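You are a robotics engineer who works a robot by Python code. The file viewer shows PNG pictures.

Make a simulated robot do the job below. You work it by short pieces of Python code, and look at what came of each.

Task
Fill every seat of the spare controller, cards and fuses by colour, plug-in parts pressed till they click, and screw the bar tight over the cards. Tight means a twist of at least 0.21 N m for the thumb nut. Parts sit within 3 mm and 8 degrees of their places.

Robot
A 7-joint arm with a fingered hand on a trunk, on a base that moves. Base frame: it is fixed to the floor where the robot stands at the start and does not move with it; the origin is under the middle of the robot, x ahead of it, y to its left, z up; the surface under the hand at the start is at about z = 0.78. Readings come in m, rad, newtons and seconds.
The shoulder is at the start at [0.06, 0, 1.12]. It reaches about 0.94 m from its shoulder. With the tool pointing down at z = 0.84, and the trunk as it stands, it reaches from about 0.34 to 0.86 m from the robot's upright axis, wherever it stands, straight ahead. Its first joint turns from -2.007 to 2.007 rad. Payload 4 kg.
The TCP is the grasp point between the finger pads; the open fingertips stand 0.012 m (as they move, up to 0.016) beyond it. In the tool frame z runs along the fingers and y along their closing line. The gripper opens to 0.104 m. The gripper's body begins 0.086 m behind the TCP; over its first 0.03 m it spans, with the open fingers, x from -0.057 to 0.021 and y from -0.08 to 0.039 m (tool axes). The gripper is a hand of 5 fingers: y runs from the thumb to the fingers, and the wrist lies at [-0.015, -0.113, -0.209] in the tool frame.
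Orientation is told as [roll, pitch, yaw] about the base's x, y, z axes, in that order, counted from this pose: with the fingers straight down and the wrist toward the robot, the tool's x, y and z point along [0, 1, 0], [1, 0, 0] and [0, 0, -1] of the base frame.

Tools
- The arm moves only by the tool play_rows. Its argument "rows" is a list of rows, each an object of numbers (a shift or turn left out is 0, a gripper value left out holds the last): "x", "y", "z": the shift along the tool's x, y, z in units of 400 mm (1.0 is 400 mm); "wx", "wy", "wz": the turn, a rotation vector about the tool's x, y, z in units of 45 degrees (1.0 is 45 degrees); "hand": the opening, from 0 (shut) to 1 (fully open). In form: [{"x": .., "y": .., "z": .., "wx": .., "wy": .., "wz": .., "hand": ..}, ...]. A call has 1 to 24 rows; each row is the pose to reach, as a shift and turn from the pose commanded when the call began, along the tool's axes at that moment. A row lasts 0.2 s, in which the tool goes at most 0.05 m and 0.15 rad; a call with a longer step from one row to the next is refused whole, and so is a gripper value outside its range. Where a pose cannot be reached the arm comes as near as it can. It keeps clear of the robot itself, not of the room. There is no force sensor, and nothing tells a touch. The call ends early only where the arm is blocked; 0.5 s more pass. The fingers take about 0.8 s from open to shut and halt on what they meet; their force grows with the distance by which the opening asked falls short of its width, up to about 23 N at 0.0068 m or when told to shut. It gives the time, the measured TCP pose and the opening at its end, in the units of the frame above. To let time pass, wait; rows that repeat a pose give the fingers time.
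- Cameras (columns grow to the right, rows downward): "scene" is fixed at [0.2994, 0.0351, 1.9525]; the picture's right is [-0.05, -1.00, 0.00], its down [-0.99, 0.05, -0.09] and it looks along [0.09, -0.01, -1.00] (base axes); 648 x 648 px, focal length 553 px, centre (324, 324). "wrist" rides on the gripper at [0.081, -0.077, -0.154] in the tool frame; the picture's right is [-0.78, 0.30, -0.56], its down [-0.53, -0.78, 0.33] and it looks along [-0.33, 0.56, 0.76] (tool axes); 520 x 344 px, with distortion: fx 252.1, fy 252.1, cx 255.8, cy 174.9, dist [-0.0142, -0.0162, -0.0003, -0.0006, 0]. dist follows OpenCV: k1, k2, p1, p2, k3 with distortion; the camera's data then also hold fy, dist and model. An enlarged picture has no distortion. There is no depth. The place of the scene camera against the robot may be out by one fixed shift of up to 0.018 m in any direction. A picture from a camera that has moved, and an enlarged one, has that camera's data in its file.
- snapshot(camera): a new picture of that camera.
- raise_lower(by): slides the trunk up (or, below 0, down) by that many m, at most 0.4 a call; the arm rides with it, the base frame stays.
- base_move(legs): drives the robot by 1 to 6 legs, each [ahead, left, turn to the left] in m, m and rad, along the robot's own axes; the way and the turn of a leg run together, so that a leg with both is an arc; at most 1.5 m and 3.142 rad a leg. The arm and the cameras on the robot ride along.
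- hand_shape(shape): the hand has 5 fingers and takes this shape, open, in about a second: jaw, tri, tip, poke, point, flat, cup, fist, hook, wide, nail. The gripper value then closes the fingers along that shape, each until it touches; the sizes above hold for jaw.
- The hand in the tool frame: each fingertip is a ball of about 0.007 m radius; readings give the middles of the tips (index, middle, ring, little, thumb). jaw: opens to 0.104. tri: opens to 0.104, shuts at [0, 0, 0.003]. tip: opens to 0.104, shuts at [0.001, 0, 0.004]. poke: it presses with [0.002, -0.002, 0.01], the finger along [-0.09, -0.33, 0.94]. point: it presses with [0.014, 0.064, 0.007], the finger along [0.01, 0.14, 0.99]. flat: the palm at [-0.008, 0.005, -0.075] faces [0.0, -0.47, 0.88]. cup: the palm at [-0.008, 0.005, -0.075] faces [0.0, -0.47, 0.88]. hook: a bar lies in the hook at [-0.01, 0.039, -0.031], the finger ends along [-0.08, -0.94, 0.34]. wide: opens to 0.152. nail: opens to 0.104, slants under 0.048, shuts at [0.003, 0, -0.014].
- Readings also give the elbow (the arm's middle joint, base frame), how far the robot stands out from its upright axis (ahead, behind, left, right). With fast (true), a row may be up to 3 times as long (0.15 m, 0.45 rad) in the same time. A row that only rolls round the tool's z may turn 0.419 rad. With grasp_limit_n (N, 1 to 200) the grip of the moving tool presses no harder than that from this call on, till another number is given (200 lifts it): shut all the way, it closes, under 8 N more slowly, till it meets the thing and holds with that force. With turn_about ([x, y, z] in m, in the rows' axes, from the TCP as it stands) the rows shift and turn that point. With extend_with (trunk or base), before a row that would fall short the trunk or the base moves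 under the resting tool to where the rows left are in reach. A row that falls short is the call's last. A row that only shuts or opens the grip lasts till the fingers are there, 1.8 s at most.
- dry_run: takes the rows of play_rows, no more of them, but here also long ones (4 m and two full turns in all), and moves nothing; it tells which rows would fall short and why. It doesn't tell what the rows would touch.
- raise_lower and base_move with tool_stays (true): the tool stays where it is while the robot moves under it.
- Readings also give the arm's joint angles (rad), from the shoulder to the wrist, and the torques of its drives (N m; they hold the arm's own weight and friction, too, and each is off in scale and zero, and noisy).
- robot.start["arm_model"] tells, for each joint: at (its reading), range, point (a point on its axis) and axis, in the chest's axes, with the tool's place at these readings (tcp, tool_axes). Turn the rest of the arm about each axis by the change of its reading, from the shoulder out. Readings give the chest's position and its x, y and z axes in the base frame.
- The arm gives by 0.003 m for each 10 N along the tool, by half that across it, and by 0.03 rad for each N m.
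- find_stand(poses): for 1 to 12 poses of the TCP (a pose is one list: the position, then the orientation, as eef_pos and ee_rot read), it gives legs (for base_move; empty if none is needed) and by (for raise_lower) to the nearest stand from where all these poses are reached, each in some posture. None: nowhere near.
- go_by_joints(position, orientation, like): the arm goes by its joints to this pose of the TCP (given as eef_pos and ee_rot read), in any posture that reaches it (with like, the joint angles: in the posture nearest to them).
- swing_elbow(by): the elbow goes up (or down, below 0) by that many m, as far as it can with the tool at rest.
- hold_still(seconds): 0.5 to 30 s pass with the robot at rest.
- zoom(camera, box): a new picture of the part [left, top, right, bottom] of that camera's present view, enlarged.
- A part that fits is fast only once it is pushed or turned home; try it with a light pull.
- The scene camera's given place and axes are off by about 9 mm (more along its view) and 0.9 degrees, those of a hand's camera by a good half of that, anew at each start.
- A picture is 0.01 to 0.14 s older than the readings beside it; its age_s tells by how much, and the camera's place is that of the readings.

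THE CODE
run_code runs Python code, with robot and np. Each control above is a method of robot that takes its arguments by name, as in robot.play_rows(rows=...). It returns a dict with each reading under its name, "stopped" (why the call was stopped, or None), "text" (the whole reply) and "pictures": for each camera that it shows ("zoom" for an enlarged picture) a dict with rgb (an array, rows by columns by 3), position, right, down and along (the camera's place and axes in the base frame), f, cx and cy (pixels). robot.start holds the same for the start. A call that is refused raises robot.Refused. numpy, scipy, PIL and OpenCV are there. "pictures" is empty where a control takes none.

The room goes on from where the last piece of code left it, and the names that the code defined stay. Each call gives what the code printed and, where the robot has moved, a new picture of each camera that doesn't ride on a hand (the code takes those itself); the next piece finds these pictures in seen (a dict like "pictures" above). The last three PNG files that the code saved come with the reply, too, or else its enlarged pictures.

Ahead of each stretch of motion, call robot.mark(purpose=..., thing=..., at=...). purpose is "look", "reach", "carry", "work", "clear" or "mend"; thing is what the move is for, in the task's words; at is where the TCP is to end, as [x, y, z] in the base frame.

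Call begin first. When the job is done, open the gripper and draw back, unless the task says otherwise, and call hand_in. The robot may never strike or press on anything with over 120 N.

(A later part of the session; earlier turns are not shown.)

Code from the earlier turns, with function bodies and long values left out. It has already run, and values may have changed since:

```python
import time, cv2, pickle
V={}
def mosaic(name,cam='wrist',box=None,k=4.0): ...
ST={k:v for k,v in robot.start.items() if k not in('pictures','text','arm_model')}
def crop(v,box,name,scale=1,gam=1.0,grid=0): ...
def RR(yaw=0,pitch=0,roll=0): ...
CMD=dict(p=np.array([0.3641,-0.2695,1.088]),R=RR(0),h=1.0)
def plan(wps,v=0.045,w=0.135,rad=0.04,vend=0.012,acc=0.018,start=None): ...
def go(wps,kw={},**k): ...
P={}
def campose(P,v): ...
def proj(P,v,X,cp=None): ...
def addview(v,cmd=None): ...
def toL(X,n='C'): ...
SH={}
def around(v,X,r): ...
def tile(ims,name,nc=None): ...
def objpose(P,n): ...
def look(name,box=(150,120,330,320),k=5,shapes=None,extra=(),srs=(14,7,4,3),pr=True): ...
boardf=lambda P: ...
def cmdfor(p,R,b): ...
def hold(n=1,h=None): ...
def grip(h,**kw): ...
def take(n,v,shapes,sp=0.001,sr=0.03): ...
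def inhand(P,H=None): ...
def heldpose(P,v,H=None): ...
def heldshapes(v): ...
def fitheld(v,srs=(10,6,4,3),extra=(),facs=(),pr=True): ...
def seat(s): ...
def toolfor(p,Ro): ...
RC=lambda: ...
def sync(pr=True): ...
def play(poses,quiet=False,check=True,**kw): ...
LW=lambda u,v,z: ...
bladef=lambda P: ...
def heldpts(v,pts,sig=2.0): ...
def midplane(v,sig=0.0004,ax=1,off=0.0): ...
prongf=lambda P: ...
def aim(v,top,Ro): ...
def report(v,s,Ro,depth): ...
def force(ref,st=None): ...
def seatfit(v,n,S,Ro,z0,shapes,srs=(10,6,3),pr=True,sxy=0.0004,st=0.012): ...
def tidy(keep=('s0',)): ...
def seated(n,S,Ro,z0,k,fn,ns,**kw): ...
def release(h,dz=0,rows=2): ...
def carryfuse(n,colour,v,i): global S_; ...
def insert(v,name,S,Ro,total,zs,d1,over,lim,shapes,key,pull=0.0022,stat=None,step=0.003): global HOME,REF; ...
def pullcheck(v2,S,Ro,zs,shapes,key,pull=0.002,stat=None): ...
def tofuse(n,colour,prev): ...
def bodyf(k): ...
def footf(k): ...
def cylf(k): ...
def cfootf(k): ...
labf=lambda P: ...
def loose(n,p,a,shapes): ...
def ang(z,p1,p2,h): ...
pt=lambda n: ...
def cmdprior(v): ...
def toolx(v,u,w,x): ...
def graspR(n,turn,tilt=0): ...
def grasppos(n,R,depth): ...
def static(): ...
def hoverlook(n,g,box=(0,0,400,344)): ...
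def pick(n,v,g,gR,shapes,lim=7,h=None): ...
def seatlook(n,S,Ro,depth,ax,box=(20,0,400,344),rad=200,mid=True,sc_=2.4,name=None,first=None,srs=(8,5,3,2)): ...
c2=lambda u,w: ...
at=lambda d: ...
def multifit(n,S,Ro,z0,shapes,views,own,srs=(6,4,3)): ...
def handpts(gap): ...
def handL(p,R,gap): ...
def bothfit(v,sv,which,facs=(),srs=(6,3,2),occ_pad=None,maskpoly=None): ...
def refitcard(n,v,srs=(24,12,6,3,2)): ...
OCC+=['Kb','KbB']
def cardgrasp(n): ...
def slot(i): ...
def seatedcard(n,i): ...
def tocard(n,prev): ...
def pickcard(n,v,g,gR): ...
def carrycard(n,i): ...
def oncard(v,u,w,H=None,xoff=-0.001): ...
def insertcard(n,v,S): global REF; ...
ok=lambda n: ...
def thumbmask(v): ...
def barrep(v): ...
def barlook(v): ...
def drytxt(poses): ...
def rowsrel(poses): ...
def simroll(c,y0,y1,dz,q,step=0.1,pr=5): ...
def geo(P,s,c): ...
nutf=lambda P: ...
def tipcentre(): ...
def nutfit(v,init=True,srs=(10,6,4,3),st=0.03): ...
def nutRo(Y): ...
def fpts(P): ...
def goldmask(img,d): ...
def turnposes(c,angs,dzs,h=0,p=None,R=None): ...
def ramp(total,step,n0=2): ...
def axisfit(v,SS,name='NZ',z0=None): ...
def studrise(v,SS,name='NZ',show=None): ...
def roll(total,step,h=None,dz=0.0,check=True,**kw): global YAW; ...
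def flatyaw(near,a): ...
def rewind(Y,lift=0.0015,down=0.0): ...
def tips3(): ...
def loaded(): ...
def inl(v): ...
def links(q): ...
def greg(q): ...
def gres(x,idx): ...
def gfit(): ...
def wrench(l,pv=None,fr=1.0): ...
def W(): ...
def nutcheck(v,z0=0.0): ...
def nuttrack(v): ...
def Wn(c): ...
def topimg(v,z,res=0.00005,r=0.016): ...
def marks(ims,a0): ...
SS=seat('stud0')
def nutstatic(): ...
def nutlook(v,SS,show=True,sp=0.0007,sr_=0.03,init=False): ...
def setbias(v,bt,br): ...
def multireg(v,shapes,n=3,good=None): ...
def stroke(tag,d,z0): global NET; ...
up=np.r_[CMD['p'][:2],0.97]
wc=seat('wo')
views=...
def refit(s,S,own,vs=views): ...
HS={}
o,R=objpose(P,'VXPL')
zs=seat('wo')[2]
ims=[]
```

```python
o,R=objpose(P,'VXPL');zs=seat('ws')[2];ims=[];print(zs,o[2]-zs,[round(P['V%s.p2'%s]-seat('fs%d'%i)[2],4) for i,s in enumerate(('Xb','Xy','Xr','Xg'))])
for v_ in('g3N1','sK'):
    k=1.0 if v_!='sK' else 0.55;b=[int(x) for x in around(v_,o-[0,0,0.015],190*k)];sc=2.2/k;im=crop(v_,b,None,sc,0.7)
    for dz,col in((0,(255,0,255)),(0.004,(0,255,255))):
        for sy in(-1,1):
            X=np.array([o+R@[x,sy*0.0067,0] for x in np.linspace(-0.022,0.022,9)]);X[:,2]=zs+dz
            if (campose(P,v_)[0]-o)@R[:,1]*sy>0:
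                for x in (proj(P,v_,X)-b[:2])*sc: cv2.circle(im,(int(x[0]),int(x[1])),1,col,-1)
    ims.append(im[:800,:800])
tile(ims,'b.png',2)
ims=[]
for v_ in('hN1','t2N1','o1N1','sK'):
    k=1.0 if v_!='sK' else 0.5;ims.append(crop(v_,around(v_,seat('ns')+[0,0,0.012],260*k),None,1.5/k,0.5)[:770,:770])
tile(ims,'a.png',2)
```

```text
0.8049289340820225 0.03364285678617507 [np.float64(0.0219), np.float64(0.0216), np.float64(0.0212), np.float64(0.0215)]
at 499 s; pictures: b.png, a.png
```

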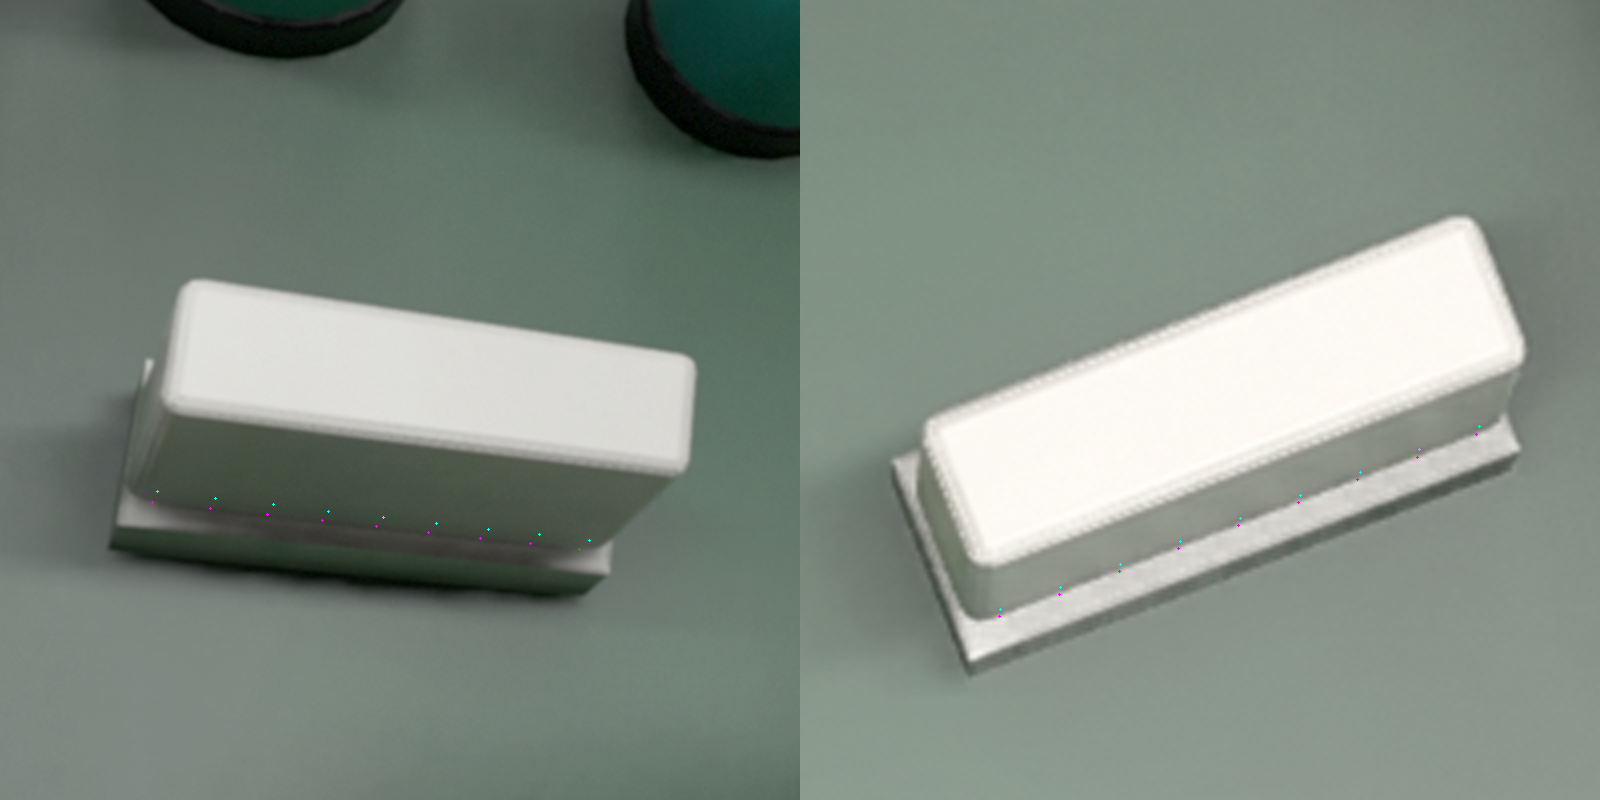

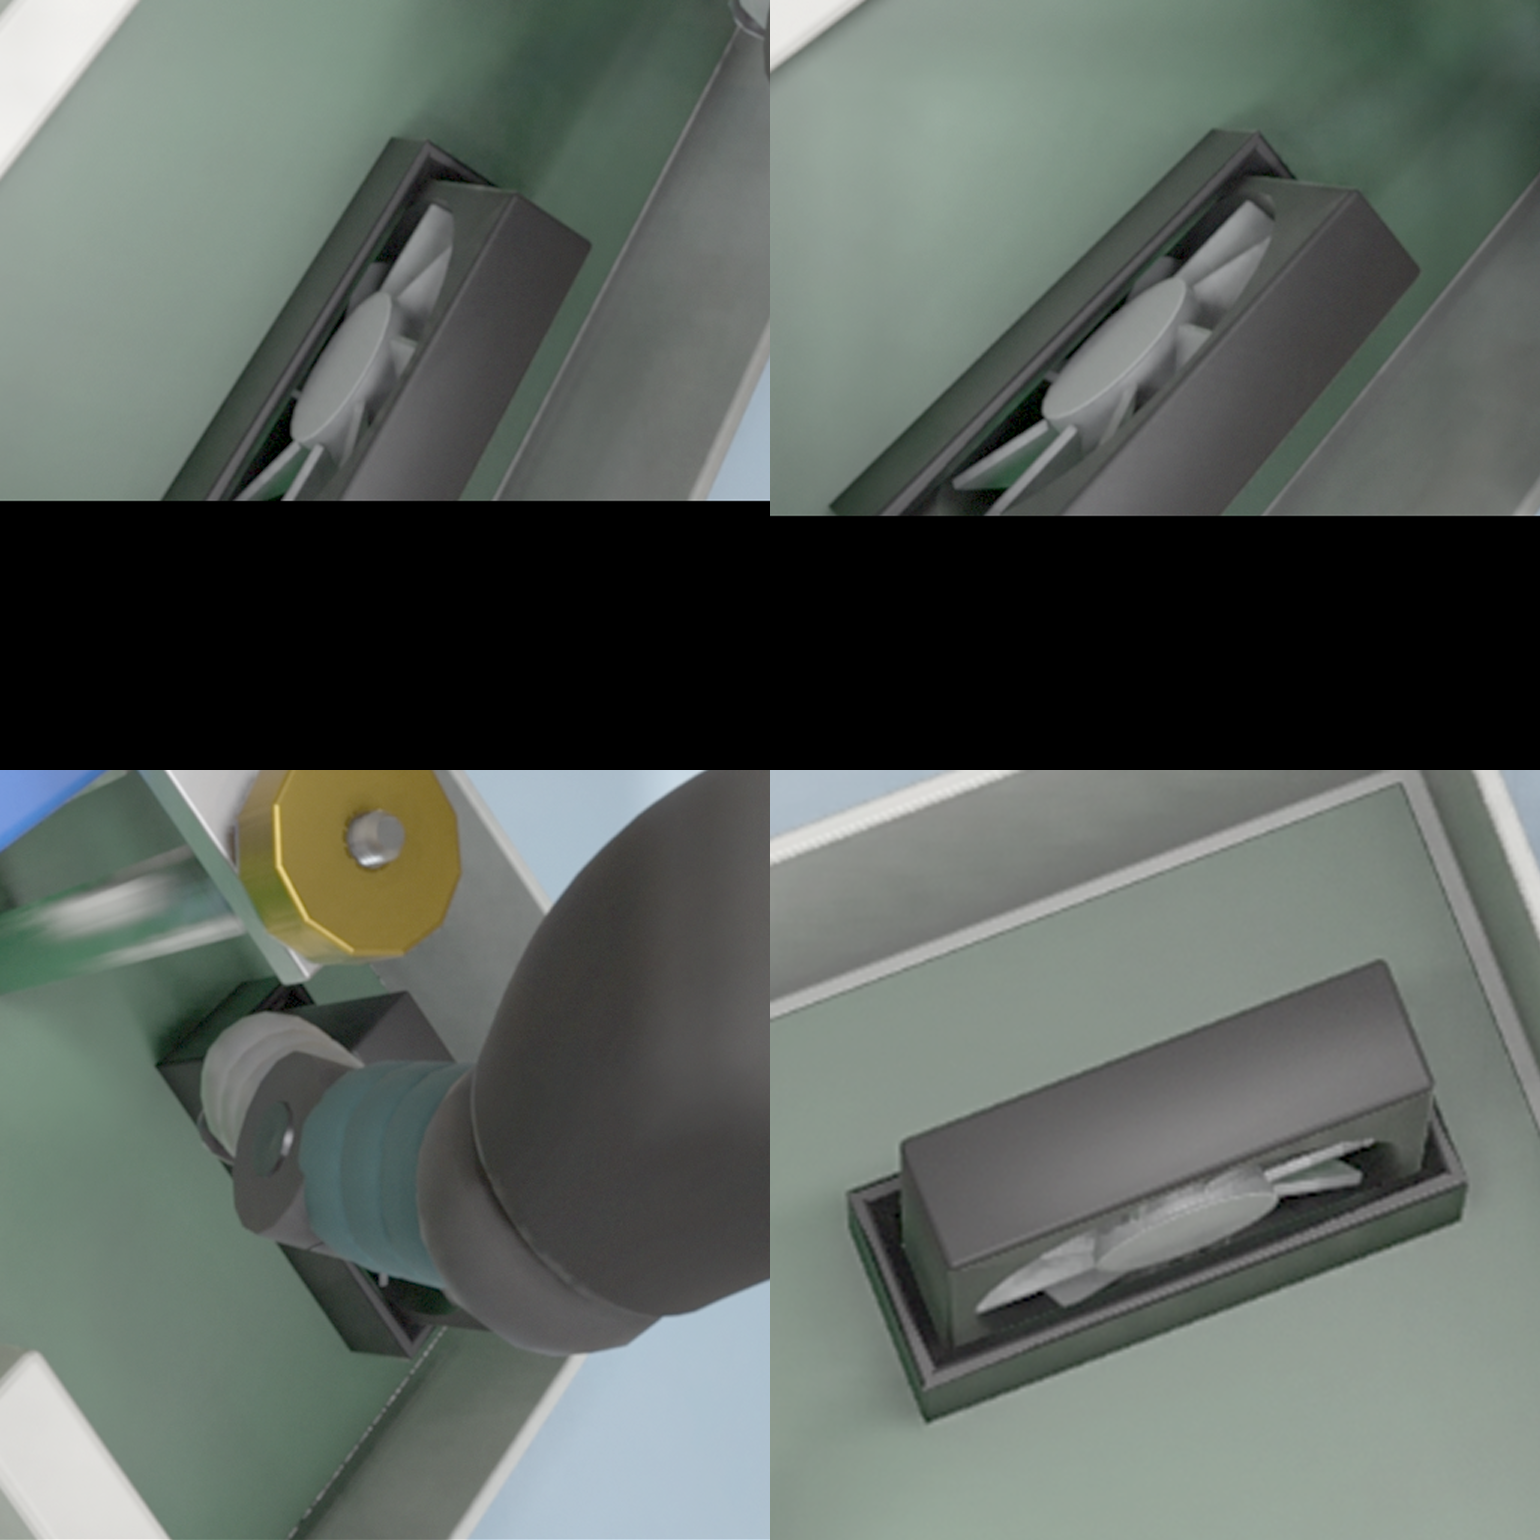

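```python
end=np.array([0.43,-0.25,1.02]);robot.mark(purpose='clear',thing='spare controller',at=end.tolist())
go([(np.array([0.47,0.15,1.03]),RR(-0.45),0.8),(end,RR(0.1),1.0)],rad=0.08)
mosaic('sE','scene',[160,205,400,405],6);addview('sE');crop('sE',(0,0,1440,1200),'b.png',0.95)
print(ST['finger_gap'])
```

```text
t 502.5 pos [0.4328, -0.2548, 1.0199] rot [0.002, 0.003, 0.103] err mm [ 2.8 -4.8 -0.1] mrad [2. 3. 3.] gap 0.1025 stopped None tq [-0.61, -14.36, 3.84, -3.3, 0.06, -0.08, 0.07]
0.1025
at 502 s; pictures: scene, b.png
```

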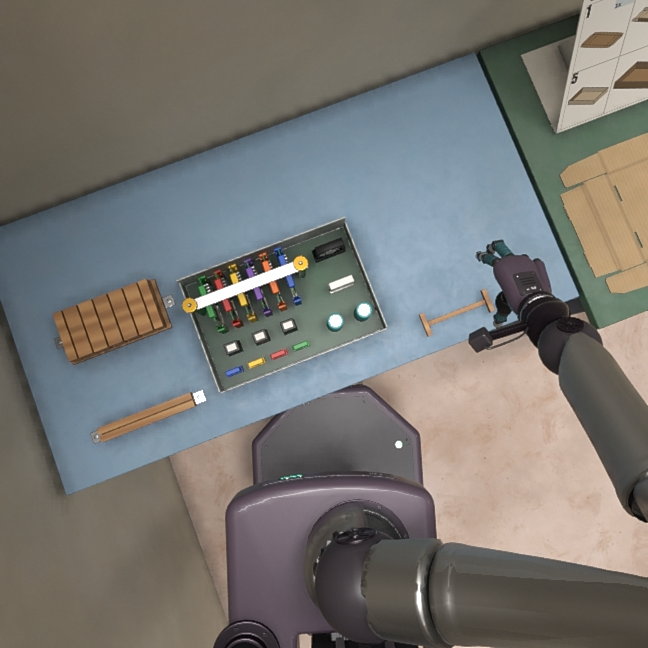

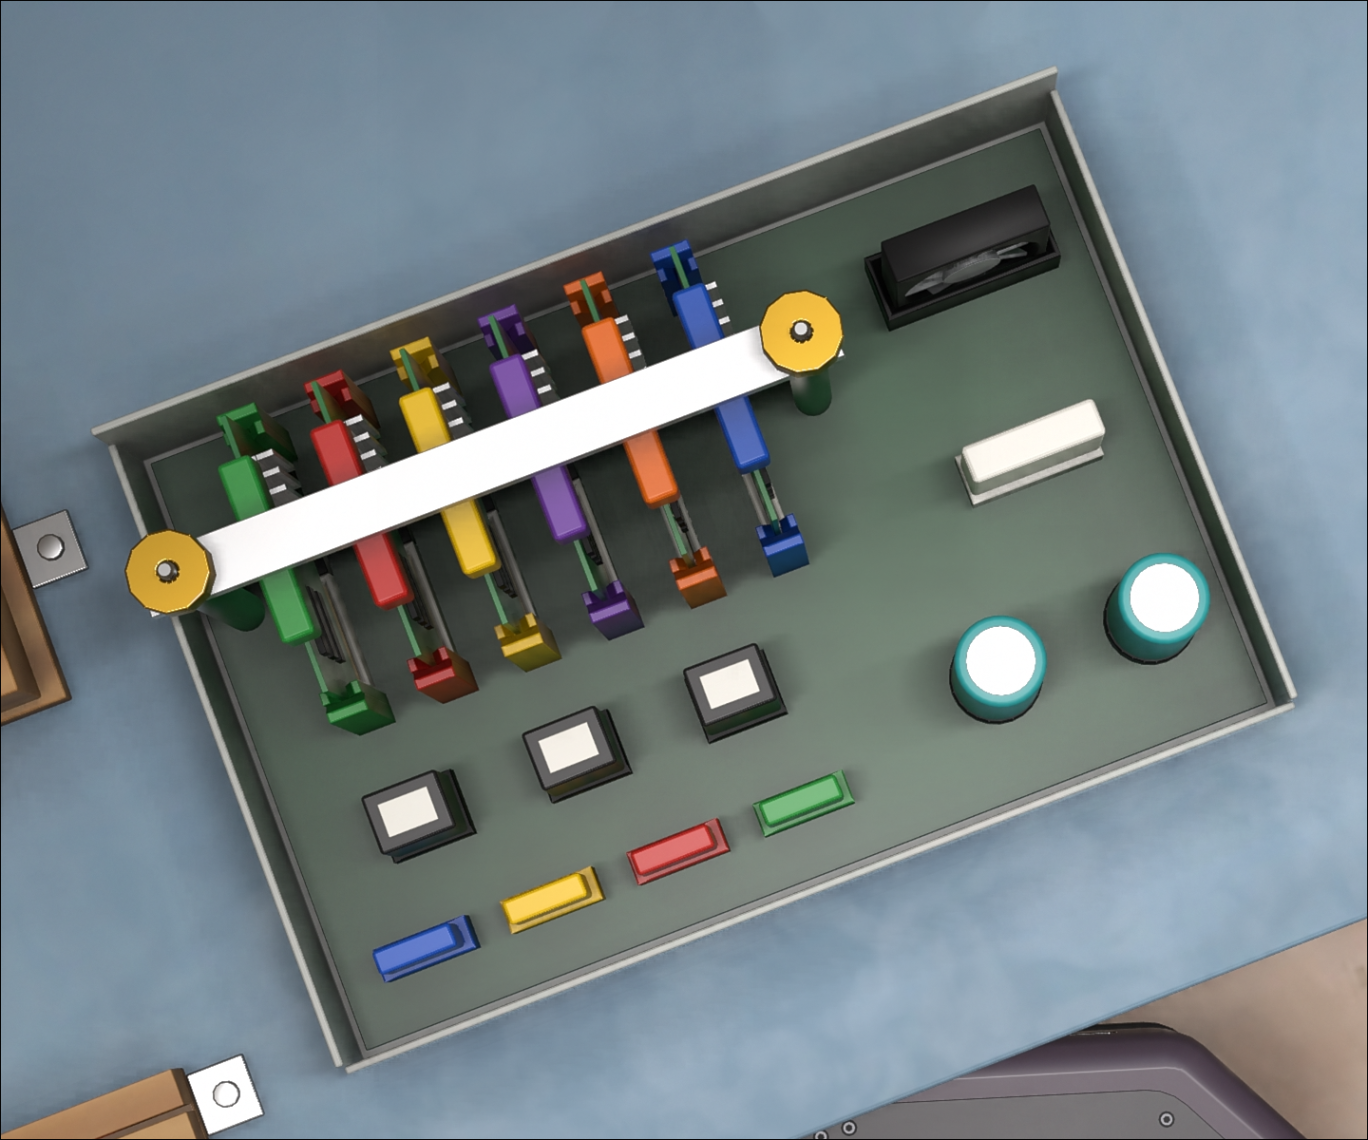

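Request:
hand_in()

```text
Handed in.
```

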